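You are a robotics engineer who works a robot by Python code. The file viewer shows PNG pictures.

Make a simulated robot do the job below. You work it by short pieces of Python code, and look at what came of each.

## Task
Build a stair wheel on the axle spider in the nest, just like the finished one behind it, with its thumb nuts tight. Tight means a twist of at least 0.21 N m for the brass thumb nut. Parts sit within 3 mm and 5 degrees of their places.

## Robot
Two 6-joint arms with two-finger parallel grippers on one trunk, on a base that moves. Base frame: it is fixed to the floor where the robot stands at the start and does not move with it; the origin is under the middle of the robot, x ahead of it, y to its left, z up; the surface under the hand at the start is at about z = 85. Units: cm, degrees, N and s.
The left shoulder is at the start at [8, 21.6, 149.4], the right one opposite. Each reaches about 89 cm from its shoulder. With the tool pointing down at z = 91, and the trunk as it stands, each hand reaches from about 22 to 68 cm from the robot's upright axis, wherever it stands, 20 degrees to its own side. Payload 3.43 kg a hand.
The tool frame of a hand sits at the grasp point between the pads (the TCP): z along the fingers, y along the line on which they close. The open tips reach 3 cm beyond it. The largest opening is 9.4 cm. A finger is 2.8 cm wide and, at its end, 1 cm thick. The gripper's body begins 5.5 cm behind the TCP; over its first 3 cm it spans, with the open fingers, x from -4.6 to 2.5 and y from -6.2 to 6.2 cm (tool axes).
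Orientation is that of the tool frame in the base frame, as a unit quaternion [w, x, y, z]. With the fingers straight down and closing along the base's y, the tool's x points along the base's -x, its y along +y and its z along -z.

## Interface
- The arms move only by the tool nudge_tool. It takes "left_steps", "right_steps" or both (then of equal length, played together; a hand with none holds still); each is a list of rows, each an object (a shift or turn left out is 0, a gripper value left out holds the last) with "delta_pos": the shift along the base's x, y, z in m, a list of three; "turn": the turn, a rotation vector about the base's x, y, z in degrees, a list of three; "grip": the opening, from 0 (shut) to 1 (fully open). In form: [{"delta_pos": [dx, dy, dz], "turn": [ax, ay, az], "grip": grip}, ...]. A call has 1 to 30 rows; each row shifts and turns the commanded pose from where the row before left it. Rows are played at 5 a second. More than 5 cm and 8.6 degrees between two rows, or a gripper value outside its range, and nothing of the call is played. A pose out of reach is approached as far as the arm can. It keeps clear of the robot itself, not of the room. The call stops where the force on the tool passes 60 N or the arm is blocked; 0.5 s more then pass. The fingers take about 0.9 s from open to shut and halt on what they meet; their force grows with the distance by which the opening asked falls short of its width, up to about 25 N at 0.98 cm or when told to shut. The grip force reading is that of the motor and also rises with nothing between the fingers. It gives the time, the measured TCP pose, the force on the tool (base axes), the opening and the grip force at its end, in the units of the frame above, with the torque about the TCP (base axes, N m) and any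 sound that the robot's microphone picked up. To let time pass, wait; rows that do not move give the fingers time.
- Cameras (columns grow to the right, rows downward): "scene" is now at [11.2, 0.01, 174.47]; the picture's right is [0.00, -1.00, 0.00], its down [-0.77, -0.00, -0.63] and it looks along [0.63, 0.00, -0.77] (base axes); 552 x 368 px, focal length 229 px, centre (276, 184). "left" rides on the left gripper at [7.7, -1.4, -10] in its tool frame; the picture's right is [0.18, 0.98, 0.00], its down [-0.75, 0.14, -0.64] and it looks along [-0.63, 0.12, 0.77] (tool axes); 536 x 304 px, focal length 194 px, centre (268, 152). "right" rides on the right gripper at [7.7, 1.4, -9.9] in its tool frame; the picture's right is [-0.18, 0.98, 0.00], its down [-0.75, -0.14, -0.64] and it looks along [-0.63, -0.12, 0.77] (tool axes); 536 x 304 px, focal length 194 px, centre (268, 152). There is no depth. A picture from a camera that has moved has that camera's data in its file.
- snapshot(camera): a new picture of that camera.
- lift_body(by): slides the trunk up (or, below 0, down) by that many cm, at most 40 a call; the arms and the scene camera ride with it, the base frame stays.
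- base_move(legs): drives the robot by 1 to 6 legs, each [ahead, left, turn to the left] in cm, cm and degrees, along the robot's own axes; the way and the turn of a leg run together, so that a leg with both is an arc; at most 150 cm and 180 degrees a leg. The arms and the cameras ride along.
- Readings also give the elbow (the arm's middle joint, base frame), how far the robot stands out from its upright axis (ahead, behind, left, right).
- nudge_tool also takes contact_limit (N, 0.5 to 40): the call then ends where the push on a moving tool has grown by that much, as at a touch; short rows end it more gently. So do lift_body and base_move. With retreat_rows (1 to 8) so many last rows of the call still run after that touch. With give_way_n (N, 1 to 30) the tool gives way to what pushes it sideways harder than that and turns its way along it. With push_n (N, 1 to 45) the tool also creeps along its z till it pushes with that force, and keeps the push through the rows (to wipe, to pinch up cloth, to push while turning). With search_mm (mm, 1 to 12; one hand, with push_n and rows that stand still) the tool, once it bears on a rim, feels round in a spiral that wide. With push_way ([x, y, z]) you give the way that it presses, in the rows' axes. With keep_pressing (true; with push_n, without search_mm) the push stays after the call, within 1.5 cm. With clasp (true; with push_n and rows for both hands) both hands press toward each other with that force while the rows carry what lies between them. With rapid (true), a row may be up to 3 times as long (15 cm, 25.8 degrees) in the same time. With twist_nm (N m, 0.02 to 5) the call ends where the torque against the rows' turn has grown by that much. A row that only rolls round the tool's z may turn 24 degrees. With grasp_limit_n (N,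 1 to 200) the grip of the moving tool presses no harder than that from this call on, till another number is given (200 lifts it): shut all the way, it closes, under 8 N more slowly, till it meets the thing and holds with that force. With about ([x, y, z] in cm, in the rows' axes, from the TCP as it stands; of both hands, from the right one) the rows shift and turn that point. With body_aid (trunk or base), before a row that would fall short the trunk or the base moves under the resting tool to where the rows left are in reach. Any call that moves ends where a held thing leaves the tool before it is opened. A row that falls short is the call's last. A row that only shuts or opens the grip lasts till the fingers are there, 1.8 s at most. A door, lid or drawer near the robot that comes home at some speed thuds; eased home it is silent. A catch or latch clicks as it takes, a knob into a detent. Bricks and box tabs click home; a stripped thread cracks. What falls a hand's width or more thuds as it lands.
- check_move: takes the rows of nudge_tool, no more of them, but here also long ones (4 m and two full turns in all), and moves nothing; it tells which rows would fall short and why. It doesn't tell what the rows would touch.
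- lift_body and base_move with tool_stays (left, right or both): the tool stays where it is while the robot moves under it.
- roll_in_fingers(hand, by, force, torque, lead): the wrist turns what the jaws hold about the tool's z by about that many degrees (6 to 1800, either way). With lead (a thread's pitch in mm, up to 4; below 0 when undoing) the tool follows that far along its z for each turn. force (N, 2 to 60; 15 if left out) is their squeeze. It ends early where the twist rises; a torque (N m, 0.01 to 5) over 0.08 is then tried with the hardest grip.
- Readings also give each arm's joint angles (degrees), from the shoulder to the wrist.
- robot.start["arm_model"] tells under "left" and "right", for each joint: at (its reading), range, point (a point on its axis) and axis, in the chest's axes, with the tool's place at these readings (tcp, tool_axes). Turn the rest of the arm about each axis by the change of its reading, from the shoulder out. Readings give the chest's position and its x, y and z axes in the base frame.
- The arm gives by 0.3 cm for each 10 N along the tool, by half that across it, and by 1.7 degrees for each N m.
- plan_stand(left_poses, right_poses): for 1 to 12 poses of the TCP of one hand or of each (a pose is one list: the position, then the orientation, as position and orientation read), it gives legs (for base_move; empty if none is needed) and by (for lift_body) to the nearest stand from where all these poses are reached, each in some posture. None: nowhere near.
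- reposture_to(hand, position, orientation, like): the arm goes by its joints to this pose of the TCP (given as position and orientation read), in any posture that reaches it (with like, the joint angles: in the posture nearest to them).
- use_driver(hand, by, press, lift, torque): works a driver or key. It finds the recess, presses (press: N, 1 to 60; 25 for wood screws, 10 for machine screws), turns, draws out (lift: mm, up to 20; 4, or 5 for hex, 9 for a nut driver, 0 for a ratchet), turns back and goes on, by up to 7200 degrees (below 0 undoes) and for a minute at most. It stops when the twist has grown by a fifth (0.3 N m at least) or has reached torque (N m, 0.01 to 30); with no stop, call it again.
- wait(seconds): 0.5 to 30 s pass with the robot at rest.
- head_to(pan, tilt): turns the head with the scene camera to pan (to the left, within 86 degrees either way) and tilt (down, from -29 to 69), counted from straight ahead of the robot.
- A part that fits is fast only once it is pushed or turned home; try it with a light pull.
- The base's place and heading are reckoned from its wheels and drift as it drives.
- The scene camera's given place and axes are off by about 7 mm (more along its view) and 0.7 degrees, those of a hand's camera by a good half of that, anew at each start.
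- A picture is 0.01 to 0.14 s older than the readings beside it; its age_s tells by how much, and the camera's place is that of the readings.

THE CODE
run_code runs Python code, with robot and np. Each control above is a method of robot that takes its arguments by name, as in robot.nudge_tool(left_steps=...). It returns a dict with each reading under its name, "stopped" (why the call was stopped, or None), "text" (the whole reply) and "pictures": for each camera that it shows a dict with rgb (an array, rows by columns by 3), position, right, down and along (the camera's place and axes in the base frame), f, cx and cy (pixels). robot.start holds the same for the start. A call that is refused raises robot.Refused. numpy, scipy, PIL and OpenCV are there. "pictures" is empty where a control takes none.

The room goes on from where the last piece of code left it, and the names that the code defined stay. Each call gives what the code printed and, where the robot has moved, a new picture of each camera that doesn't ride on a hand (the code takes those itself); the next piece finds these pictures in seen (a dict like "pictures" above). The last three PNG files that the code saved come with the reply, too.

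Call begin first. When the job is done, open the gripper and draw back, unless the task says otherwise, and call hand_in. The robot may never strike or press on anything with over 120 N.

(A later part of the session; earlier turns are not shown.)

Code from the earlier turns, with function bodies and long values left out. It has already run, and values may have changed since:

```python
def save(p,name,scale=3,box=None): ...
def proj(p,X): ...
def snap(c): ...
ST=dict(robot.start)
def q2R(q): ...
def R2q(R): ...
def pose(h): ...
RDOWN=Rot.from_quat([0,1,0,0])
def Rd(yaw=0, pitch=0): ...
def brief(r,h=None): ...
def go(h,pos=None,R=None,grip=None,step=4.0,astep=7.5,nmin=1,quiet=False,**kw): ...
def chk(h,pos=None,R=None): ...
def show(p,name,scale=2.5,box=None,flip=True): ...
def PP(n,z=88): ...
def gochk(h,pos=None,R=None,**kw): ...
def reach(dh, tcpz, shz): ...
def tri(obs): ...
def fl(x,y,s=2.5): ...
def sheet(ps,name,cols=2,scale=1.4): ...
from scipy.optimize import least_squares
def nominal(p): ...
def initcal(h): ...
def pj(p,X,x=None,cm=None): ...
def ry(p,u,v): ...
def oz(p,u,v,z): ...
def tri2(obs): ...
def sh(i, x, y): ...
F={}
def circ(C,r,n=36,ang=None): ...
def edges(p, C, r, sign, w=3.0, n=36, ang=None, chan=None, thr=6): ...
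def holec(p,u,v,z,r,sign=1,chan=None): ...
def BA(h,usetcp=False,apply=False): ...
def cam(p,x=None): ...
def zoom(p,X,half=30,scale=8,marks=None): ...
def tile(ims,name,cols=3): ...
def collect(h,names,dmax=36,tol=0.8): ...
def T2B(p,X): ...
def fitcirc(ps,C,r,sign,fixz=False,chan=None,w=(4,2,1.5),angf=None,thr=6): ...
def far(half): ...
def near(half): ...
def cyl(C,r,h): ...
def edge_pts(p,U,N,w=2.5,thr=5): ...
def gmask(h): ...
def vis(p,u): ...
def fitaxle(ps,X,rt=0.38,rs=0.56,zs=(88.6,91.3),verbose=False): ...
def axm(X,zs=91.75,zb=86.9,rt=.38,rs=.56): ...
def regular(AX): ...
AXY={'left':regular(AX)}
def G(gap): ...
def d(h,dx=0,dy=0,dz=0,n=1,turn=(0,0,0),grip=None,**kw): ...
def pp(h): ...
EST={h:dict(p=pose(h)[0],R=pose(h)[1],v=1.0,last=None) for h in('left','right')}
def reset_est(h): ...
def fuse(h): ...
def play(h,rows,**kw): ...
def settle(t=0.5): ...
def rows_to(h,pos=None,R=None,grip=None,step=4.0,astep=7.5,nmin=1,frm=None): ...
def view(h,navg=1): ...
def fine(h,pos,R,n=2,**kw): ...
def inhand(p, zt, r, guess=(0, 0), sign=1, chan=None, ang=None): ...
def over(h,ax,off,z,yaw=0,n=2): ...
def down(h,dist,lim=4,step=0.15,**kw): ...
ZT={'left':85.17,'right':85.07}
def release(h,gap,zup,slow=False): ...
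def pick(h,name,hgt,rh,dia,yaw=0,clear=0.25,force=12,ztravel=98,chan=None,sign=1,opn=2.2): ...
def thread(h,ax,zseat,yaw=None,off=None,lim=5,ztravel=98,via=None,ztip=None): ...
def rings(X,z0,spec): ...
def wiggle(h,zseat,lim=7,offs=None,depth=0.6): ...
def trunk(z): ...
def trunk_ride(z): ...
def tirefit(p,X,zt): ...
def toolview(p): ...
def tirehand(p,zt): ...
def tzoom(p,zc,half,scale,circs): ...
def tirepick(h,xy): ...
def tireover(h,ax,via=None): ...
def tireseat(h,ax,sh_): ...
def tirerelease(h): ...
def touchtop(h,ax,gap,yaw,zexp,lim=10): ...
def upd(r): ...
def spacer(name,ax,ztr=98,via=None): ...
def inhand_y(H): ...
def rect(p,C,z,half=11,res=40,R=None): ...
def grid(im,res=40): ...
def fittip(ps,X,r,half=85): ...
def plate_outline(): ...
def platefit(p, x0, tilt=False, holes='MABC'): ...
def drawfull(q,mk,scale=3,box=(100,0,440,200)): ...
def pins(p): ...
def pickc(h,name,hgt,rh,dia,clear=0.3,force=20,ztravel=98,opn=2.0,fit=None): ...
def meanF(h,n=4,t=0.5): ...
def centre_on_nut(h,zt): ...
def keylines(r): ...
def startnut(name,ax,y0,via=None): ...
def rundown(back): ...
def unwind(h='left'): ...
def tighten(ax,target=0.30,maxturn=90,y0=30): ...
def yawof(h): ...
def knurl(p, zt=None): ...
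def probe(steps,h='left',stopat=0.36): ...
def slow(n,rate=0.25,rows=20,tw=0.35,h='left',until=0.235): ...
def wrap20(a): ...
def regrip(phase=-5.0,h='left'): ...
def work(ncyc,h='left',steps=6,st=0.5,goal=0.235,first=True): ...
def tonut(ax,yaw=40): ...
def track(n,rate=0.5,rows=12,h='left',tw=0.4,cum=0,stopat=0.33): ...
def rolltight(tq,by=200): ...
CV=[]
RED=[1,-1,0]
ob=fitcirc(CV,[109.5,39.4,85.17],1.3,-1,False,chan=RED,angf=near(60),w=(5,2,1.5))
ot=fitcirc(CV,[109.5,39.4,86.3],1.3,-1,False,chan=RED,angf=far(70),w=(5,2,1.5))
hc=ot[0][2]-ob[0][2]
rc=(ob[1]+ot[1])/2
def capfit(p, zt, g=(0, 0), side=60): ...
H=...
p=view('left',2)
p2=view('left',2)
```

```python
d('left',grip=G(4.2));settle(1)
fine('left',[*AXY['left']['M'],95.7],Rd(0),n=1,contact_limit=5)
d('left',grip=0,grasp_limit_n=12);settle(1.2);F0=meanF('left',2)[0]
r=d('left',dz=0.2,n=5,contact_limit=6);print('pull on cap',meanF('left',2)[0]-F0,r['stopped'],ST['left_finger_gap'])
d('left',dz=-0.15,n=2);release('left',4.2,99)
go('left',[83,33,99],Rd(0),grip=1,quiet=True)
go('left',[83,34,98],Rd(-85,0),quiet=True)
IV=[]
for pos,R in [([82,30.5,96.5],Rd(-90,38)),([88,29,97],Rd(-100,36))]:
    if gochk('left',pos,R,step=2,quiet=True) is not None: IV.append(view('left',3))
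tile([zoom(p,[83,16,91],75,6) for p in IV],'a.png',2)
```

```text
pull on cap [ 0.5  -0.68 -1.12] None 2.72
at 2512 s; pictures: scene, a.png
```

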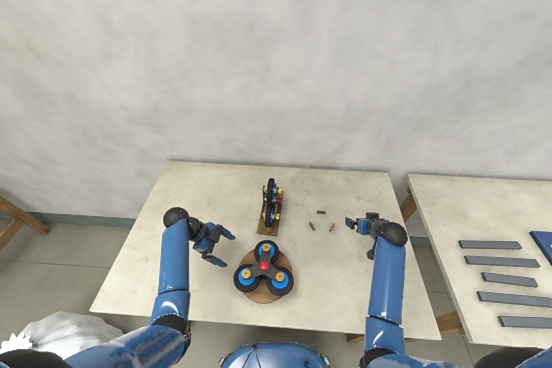

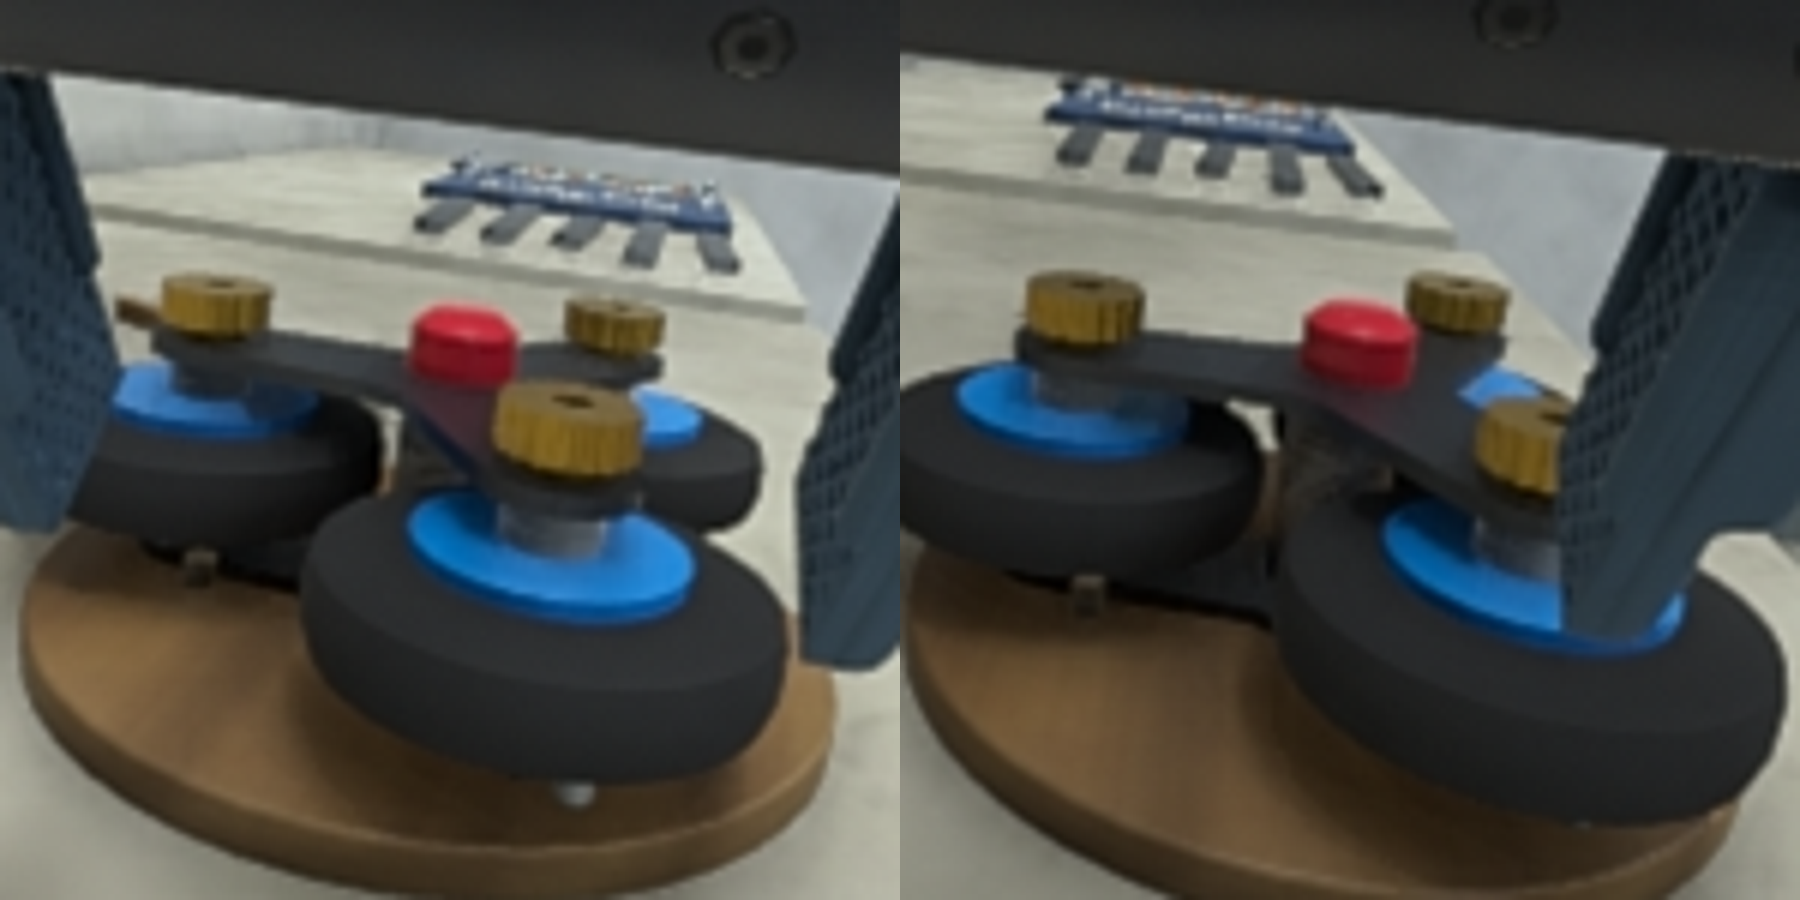

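```python
go('left',[85,32,99],Rd(-80,10),step=2,quiet=True);go('left',[84,30,99],Rd(0),quiet=True,grip=G(4.2))
go('left',[*AXY['left']['M'],99],Rd(0),quiet=True);settle()
fine('left',[*AXY['left']['M'],95.7],Rd(0),n=1,contact_limit=5)
d('left',grip=0,grasp_limit_n=15);settle(1.2);F0=meanF('left',2)[0];z0=pose('left')[0][2]
r=d('left',dz=0.42,n=7,contact_limit=7);print('pull on cap',meanF('left',2)[0]-F0,'rose',round(pose('left')[0][2]-z0,2),r['stopped'])
if not r['stopped']: d('left',dz=-0.35,n=3)
release('left',4.2,98.5)
d('left',grip=0,grasp_limit_n=8);settle(1.5)
def touch(xy,zexp,lim=4,yaw=0):
    go('left',[*xy,98.3],Rd(yaw),quiet=True);settle();fine('left',[*xy,zexp+3.5],Rd(yaw),n=1,contact_limit=5)
    r=d('left',dz=-1.2,n=15,contact_limit=lim);settle();z=pose('left')[0][2]-3
    go('left',[*EST['left']['p'][:2],98.3],None,step=1,quiet=True);return round(z,2)
print('cap',touch(AXY['left']['M'],93.9,lim=20))
for ax in 'ABC': print('nut',ax,touch(AXY['left'][ax],93.7))
print('plate',touch(AXY['left']['M']+0.49*(AXY['left']['A']-AXY['left']['M']),92.3,yaw=85))
```

```text
>> heard: pop at 2525.7
pull on cap [-2.81 -2.66 -0.28] rose 0.69 None
   >> heard: snap at 2541.0
cap 94.03
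nut A 93.65
nut B 93.63
nut C 93.7
plate 92.39
at 2572 s; pictures: scene
```

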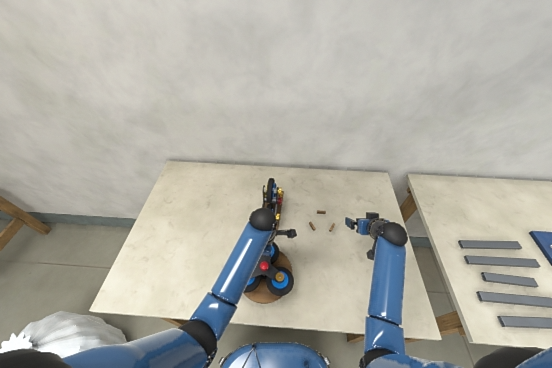

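```python
go('left',[*AXY['left']['M'],98.3],Rd(0),quiet=True);settle();fine('left',[*AXY['left']['M'],97.4],Rd(0),n=1,contact_limit=5)
r=down('left',1.0,lim=4,step=0.08);settle();print('touch: cap top',pose('left')[0][2]-3)
r=down('left',0.85,lim=24,step=0.06);settle();print('pressed: cap top',pose('left')[0][2]-3)
go('left',[*EST['left']['p'][:2],99],None,step=1,quiet=True);d('left',grip=1,grasp_limit_n=200)
go('left',[81,14.3,100],Rd(0),quiet=True);p=view('left',3);show(p,'a.png')
go('left',[83,33,99],Rd(0),quiet=True);go('left',[83,34,98],Rd(-85,0),quiet=True)
gochk('left',[82,30.5,96.5],Rd(-90,38),step=2,quiet=True);p=view('left',3)
tile([zoom(IV[0],[83,16,91],75,6),zoom(p,[83,16,91],75,6)],'b.png',2)
go('left',[83,36,101],Rd(-80,10),step=2,quiet=True)
gochk('left',[78,48,106],Rd(0,30));gochk('right',[78,-26,106],Rd(0,30))
settle(2);save(snap('scene'),'c.png',5,(130,145,430,345))
```

```text
left p [83.03, 14.43, 97.0] z [ 0.    -0.004 -1.   ] yaw -0.0 F [-0.6, 0.8, 0.3] T [0.04, -0.01, -0.07] gap 0.03 gf 18.9
STOPPED: stopped in row 7 (left hand): the force on the tool changed by as much as was asked; the commanded pose now lies on the row's line, as far along as the tool got
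touch: cap top 94.0
left p [83.01, 14.41, 96.99] z [ 0.004  0.002 -1.   ] yaw 0.0 F [0.2, 5.2, 19.1] T [0.15, 0.08, 0.01] gap 0.03 gf 19.4
pressed: cap top 93.99
NOT MOVED: left hand would fall short: row 3 (row 3: the arm would meet the robot's body; short by 1.5 cm and 9.0 degrees; the last pose is in reach with the trunk moved by -5.0 cm; with body_aid the robot looks for a place from which the rows are in reach)
NOT MOVED: right hand would fall short: row 2 (row 2: the arm would meet the robot's body; short by 1.8 cm and 1.0 degrees; the last pose is in reach with the trunk moved by -5.0 cm; with body_aid the robot looks for a place from which the rows are in reach)
at 2596 s; pictures: scene, a.png, b.png, c.png
```

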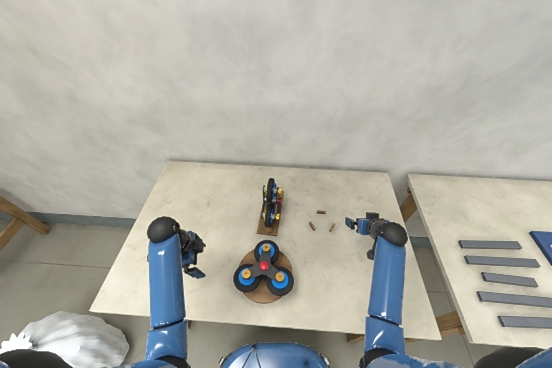

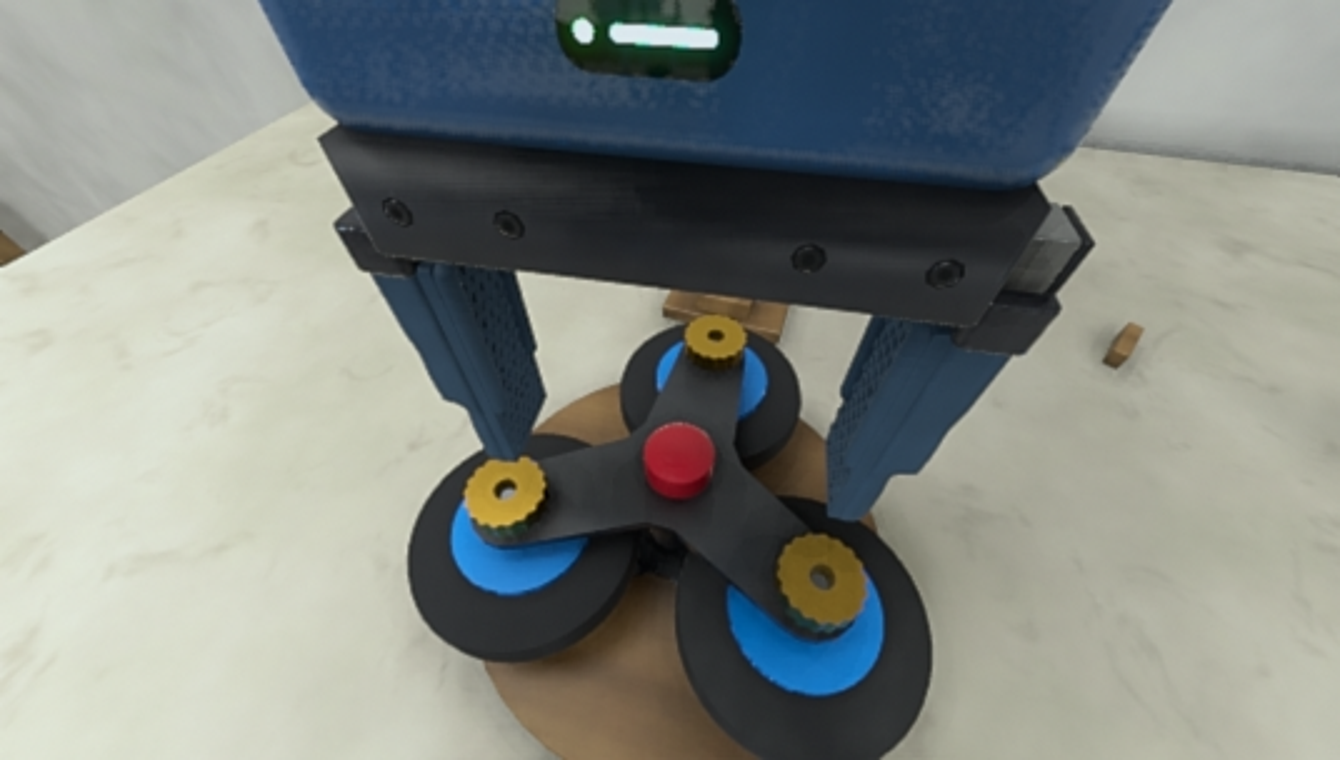

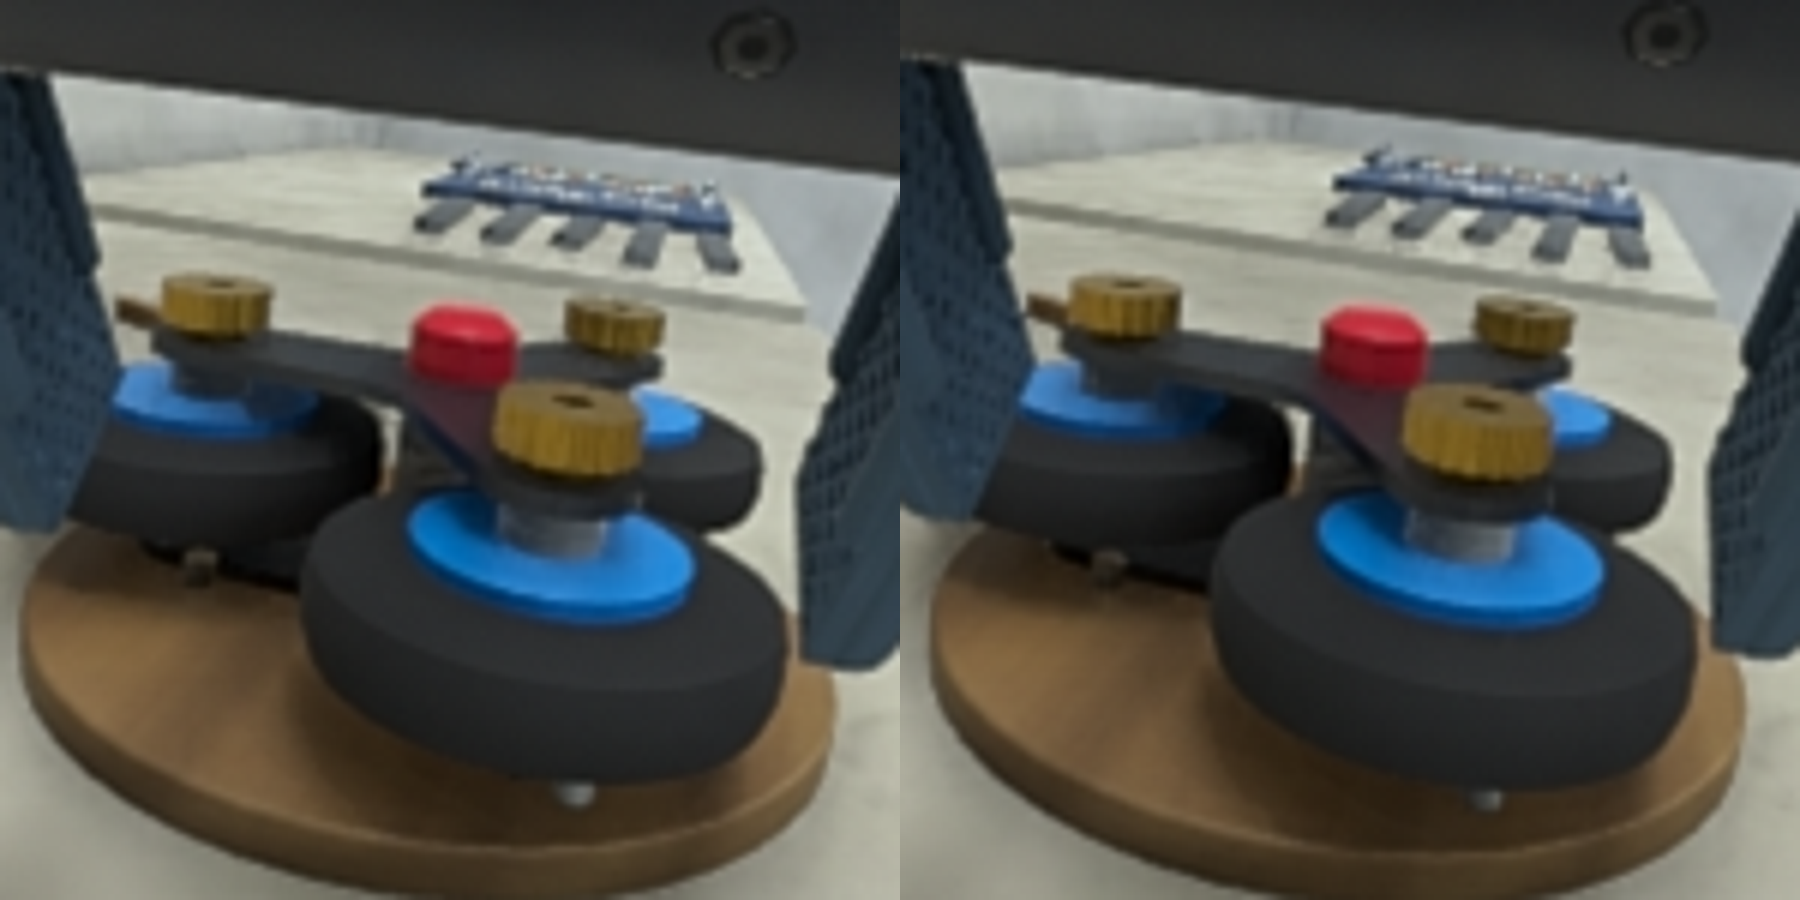

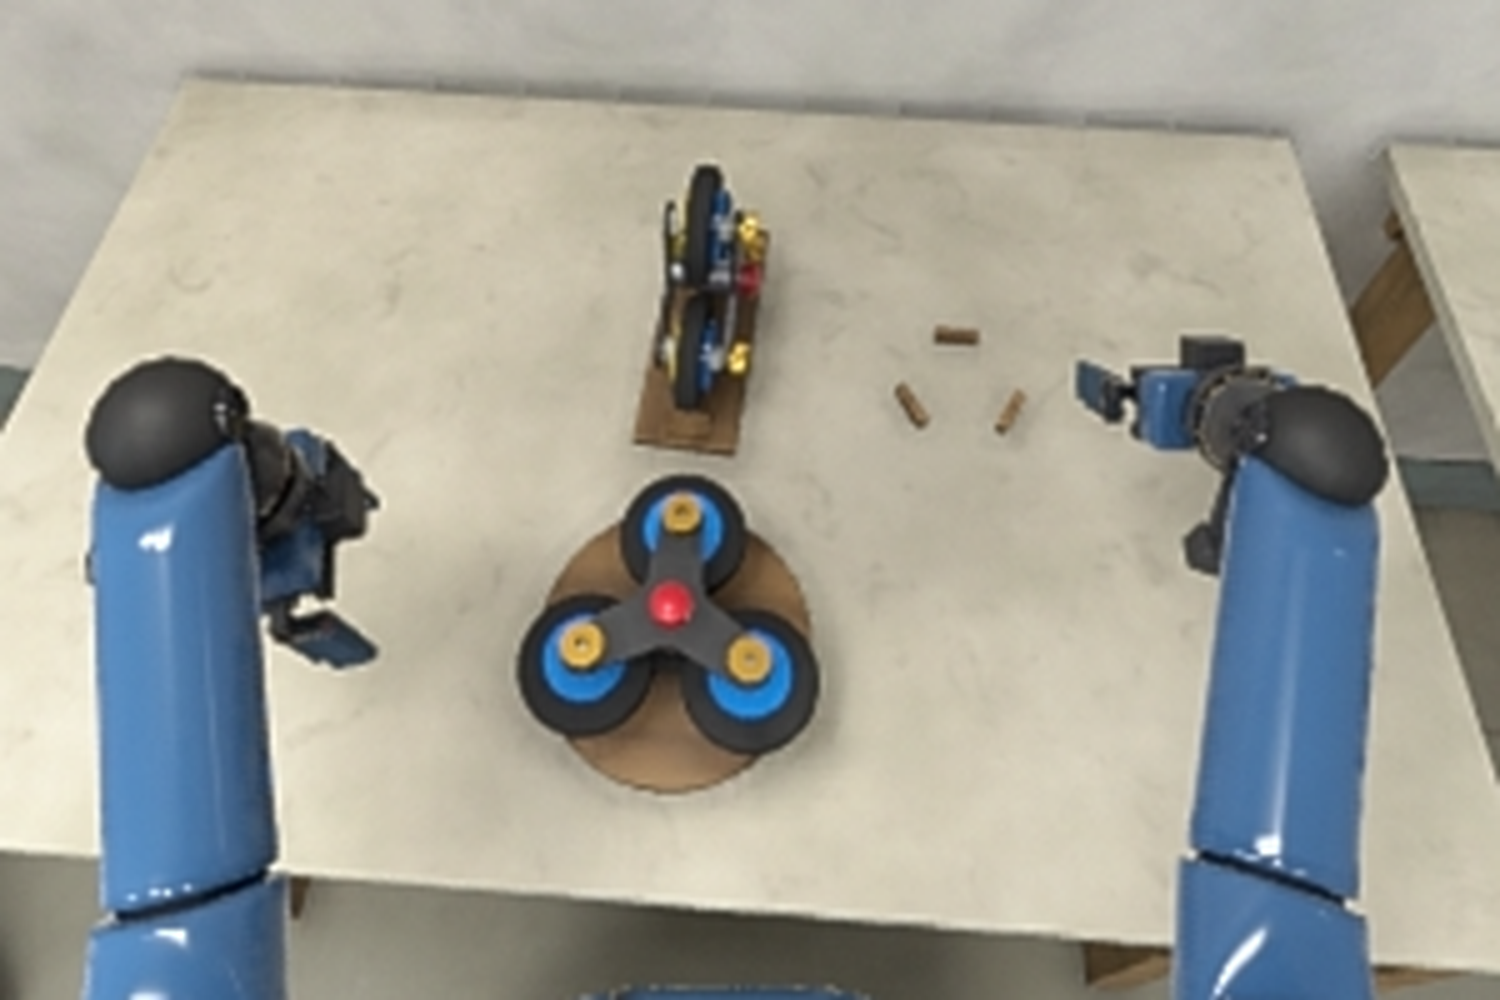

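```python
go('left',[84,32,100],Rd(0),quiet=True)
for ax,ref,yw in(('B',7.3,-60),('C',17.0,-29),('A',4.0,-30)):
    go('left',[*AXY['left'][ax],98.3],Rd(yw),quiet=True)
    p=view('left',3);print(ax,'knurl now',round((yawof('left')+knurl(p)[1])%20,1),'after tightening',ref)
go('left',[86,30,100],Rd(0),quiet=True)
gochk('left',[90,48,108],Rd(0,25));gochk('right',[92,-26,108],Rd(0,30))
r=upd(robot.base_move(legs=[[-20,0,0]]));brief(r)
settle(2);save(snap('scene'),'c.png',5,(150,120,410,280))
```

```text
B knurl now 7.4 after tightening 7.3
C knurl now 10.0 after tightening 17.0
A knurl now 3.6 after tightening 4.0
left p [90.18, 47.99, 107.96] z [ 0.422  0.    -0.907] yaw -0.0 F [-0.2, -0.1, -0.5] T [0.05, 0.0, -0.02] gap 9.42 gf 0.1
right p [92.17, -26.14, 108.06] z [ 0.499 -0.001 -0.867] yaw -0.1 F [0.0, 0.0, 0.9] T [-0.01, -0.02, 0.01] gap 9.37 gf 0.1
left p [69.62, 47.96, 107.97] z [ 0.422  0.    -0.907] yaw -0.0 F [-0.7, 0.2, -0.3] T [-0.03, -0.02, 0.02] gap 9.42 gf 0.0
right p [71.39, -26.12, 108.22] z [ 0.499 -0.001 -0.867] yaw -0.1 F [-0.2, 1.2, 0.2] T [-0.01, 0.01, 0.0] gap 9.37 gf 0.0
at 2615 s; pictures: scene, c.png
```

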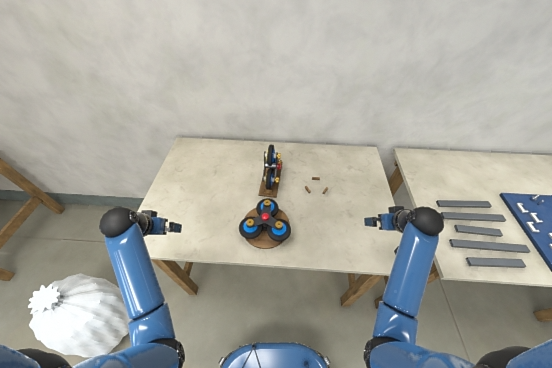

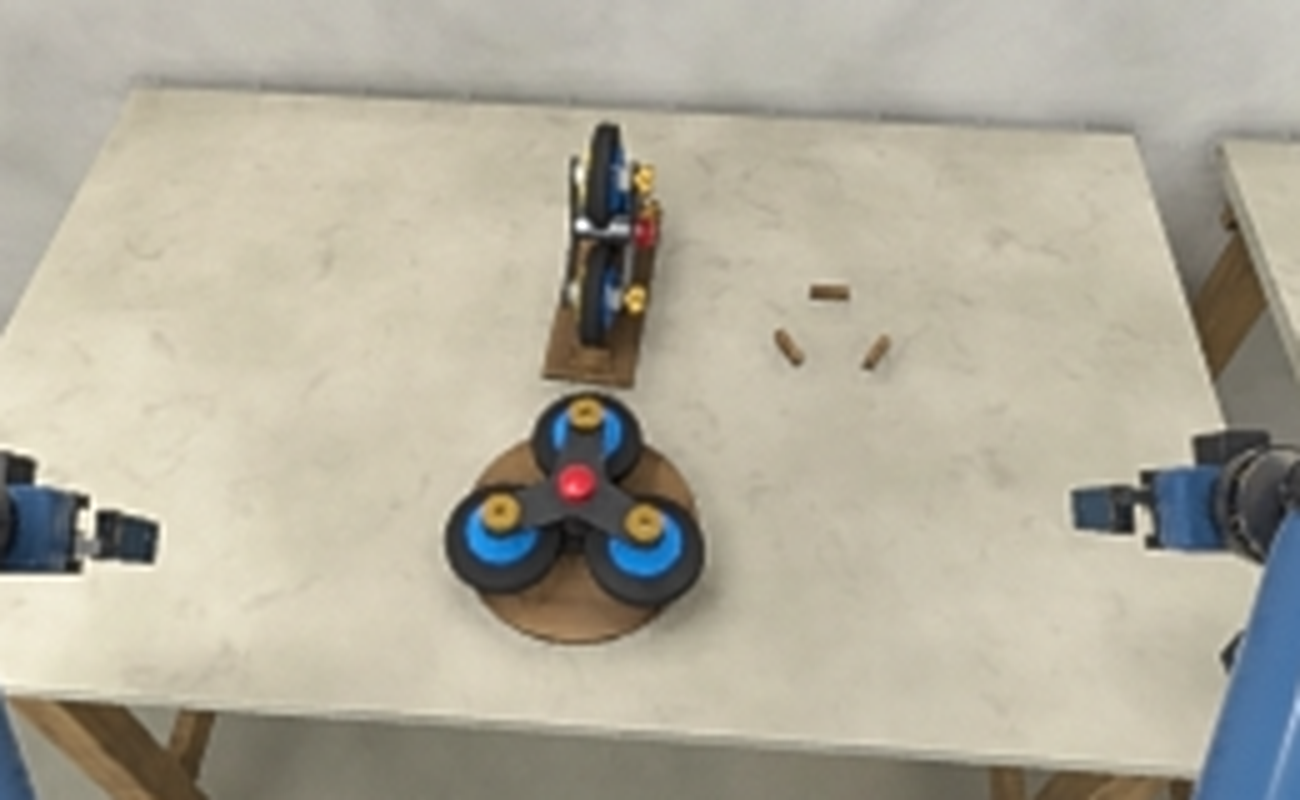

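```python
r=upd(robot.base_move(legs=[[19,0,0]],contact_limit=15));print(ST['robot x, y, heading'],r['stopped'])
for h in EST: reset_est(h)
settle()
gochk('left',[86,30,101],Rd(0),quiet=True)
gochk('left',[*AXY['left']['C'],99],Rd(0),quiet=True)
p=view('left',2);X=np.r_[AXY['left']['C'],93.68]
g=p['rgb'].astype(float);m=((g[...,0]-g[...,2]>45)&(g[...,1]-g[...,2]>35)&(g[...,1]>0.68*g[...,0]))
u=pj(p,X);yy,xx=np.nonzero(m);k=np.hypot(xx-u[0],yy-u[1])<26;print(u,xx[k].mean(),yy[k].mean())
o=holec(p,*u,93.68,0.4);print(o)
tile([zoom(p,X,40,9,[circ(X,0.4,12)]+([circ(o[0],o[1],24)] if o else []))],'a.png',1)
```

```text
[39.84, 10.56, -0.6] None
[266.222 106.914] 268.02256699576867 102.70803949224259
(array([78.932,  8.787, 93.68 ]), np.float64(0.4084890439385375), np.float64(0.006010944572288748), 36)
at 2623 s; pictures: scene, a.png
```

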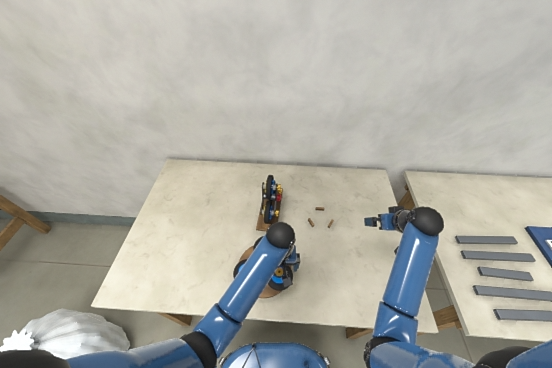

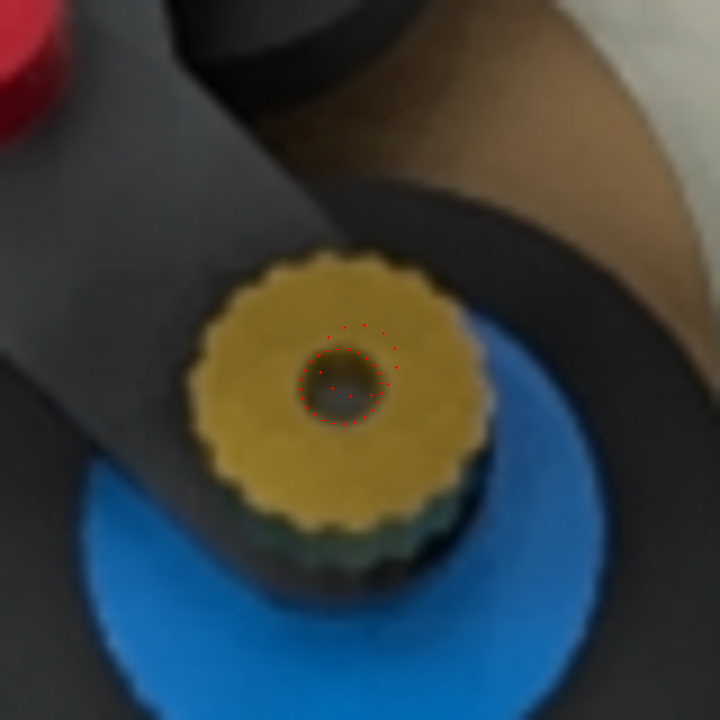

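```python
AXY['left']['C']=o[0][:2].copy()
d('left',grip=G(4.4));settle(1)
fine('left',[*AXY['left']['C'],95.7],Rd(0),n=2,contact_limit=5);centre_on_nut('left',2.02)
for yw in(0,-29,20):
    fine('left',EST['left']['p'].copy(),Rd(yw),n=1);p=view('left',3);print(yw,'knurl',round((yawof('left')+knurl(p)[1])%20,1),inhand(p,p['tp'][2]-93.68,0.4))
p=rolltight(0.33,by=90)
```

```text
nut in tool (array([-0.02 ,  0.025,  2.02 ]), np.float64(0.419), np.float64(0.007), 36)
0 knurl 17.5 (array([-0.013,  0.025,  2.02 ]), np.float64(0.418), np.float64(0.006), 36)
-29 knurl 17.3 (array([-0.084,  0.097,  1.95 ]), np.float64(0.422), np.float64(0.008), 36)
20 knurl 17.5 (array([-0.054,  0.141,  1.9  ]), np.float64(0.418), np.float64(0.005), 36)
  nut in tool (array([-0.106,  0.161,  1.97 ]), np.float64(0.421), np.float64(0.006), 36)
  nut in tool (array([-0.024, -0.036,  1.97 ]), np.float64(0.419), np.float64(0.007), 36)
left p [79.05, 8.87, 95.57] z [-0.002  0.    -1.   ] yaw -10.2 F [-0.2, 0.4, 0.6] T [-0.03, 0.0, 0.03] gap 4.44 gf 0.0
STOPPED: the twist at the wrist rose to the torque asked for
['fingers rolled: 1.0', 'strokes: 2', 'stopped: the twist at the wrist rose to the torque asked for']
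nut moved (mod 20) 1.2
at 2653 s; pictures: scene
```

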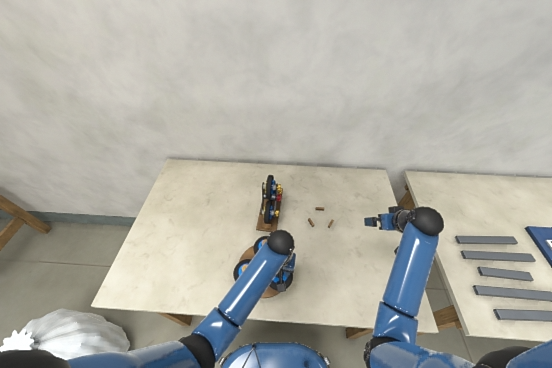

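```python
go('left',[*EST['left']['p'][:2],100],None,step=1,quiet=True,contact_limit=6);d('left',grip=1)
go('left',[81,14.3,100],Rd(0),quiet=True);show(view('left',2),'a.png')
go('left',[86,30,101],Rd(0),quiet=True);gochk('left',[89,48,108],Rd(0,25))
r=upd(robot.base_move(legs=[[-18,0,0]]));brief(r)
settle(2);save(snap('scene'),'c.png',5,(150,120,410,280))
```

```text
left p [88.97, 47.84, 108.25] z [ 0.422  0.002 -0.907] yaw 0.1 F [0.0, -1.2, -0.3] T [0.0, -0.01, -0.01] gap 9.37 gf 0.0
left p [71.14, 48.09, 108.14] z [ 0.418  0.007 -0.908] yaw 0.3 F [0.2, 0.1, -0.4] T [0.01, 0.02, 0.01] gap 9.37 gf 0.0
right p [72.15, -26.49, 108.08] z [ 0.493 -0.006 -0.87 ] yaw -0.5 F [0.0, 0.0, 0.4] T [0.0, 0.04, -0.03] gap 9.37 gf 0.0
at 2665 s; pictures: scene, a.png, c.png
```

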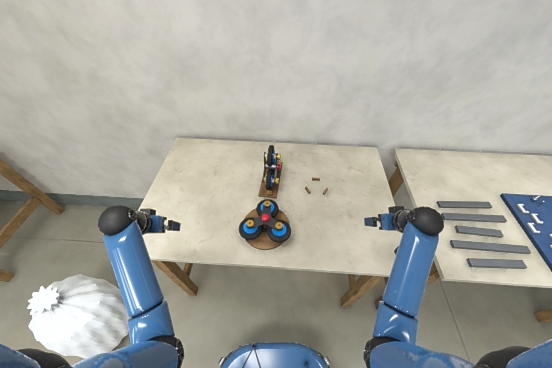

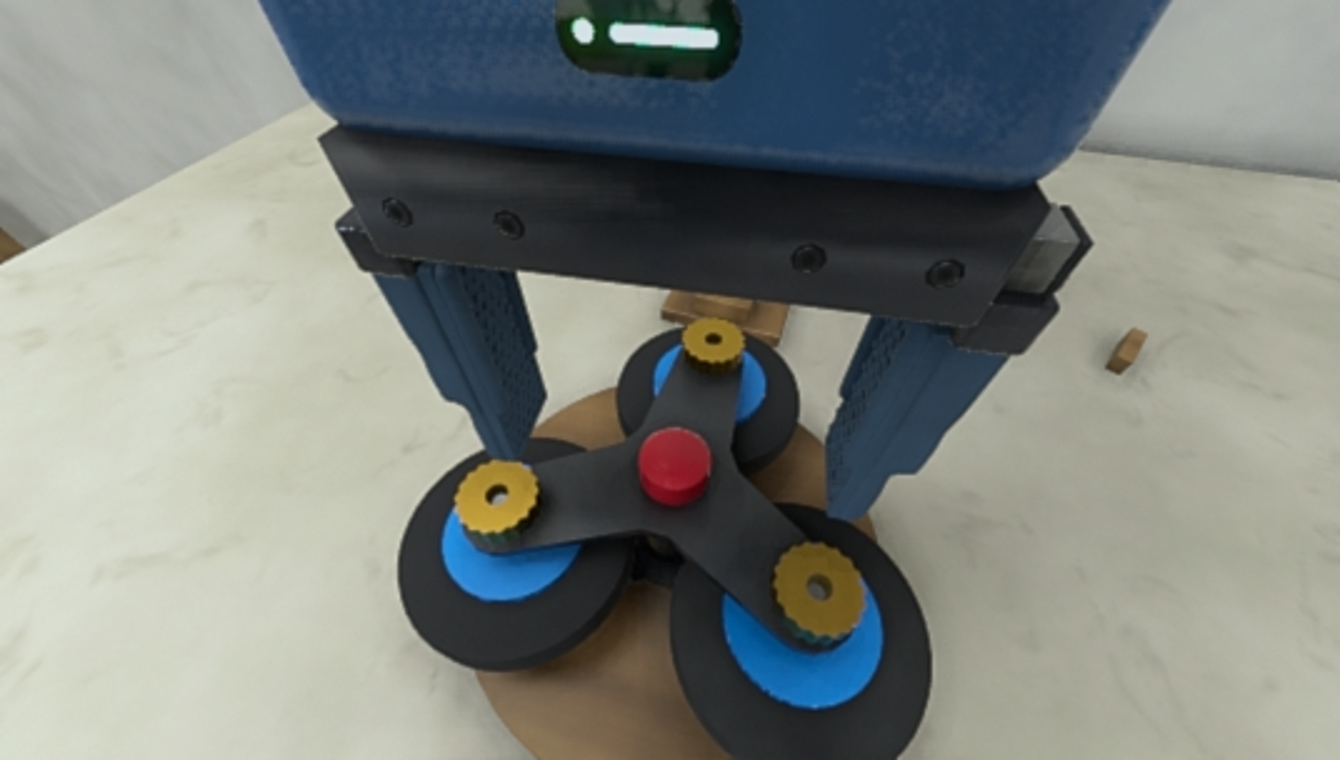

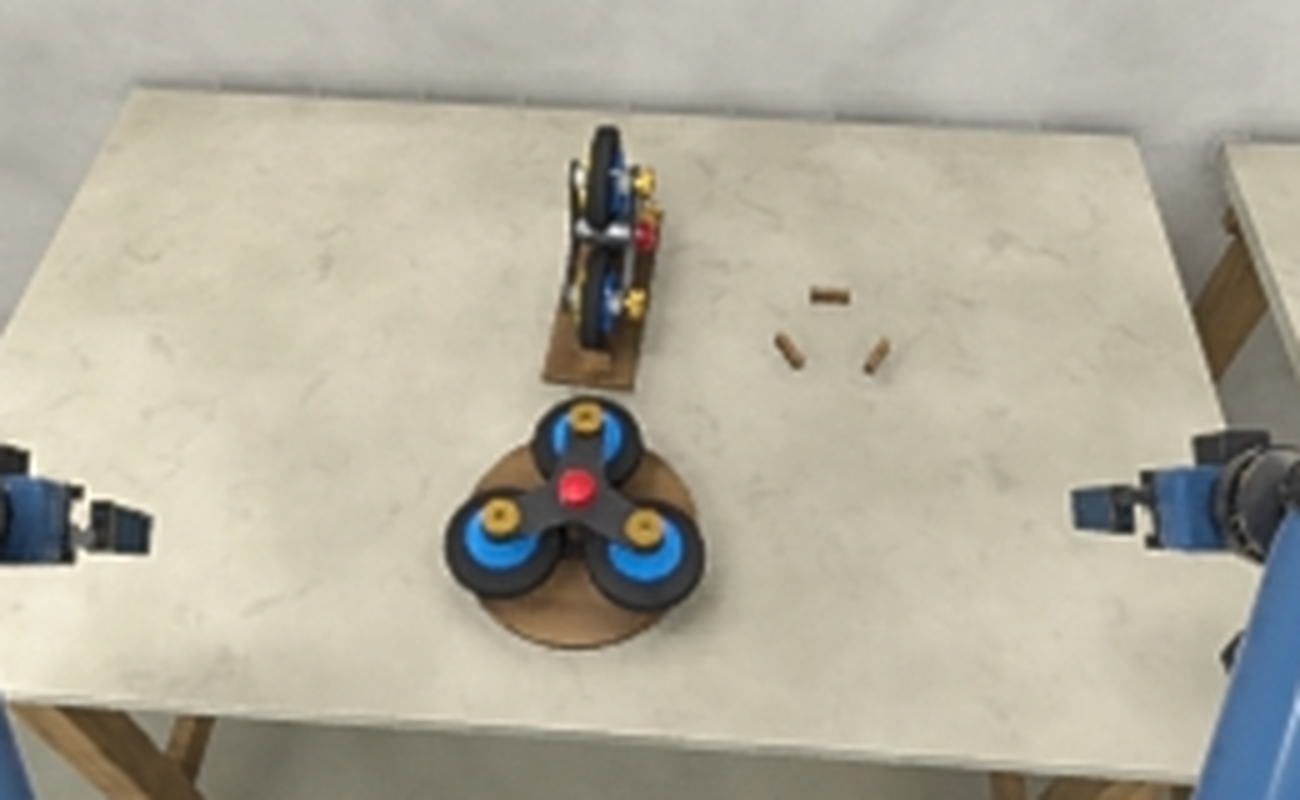

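Request:
hand_in()

```text
Handed in.
```

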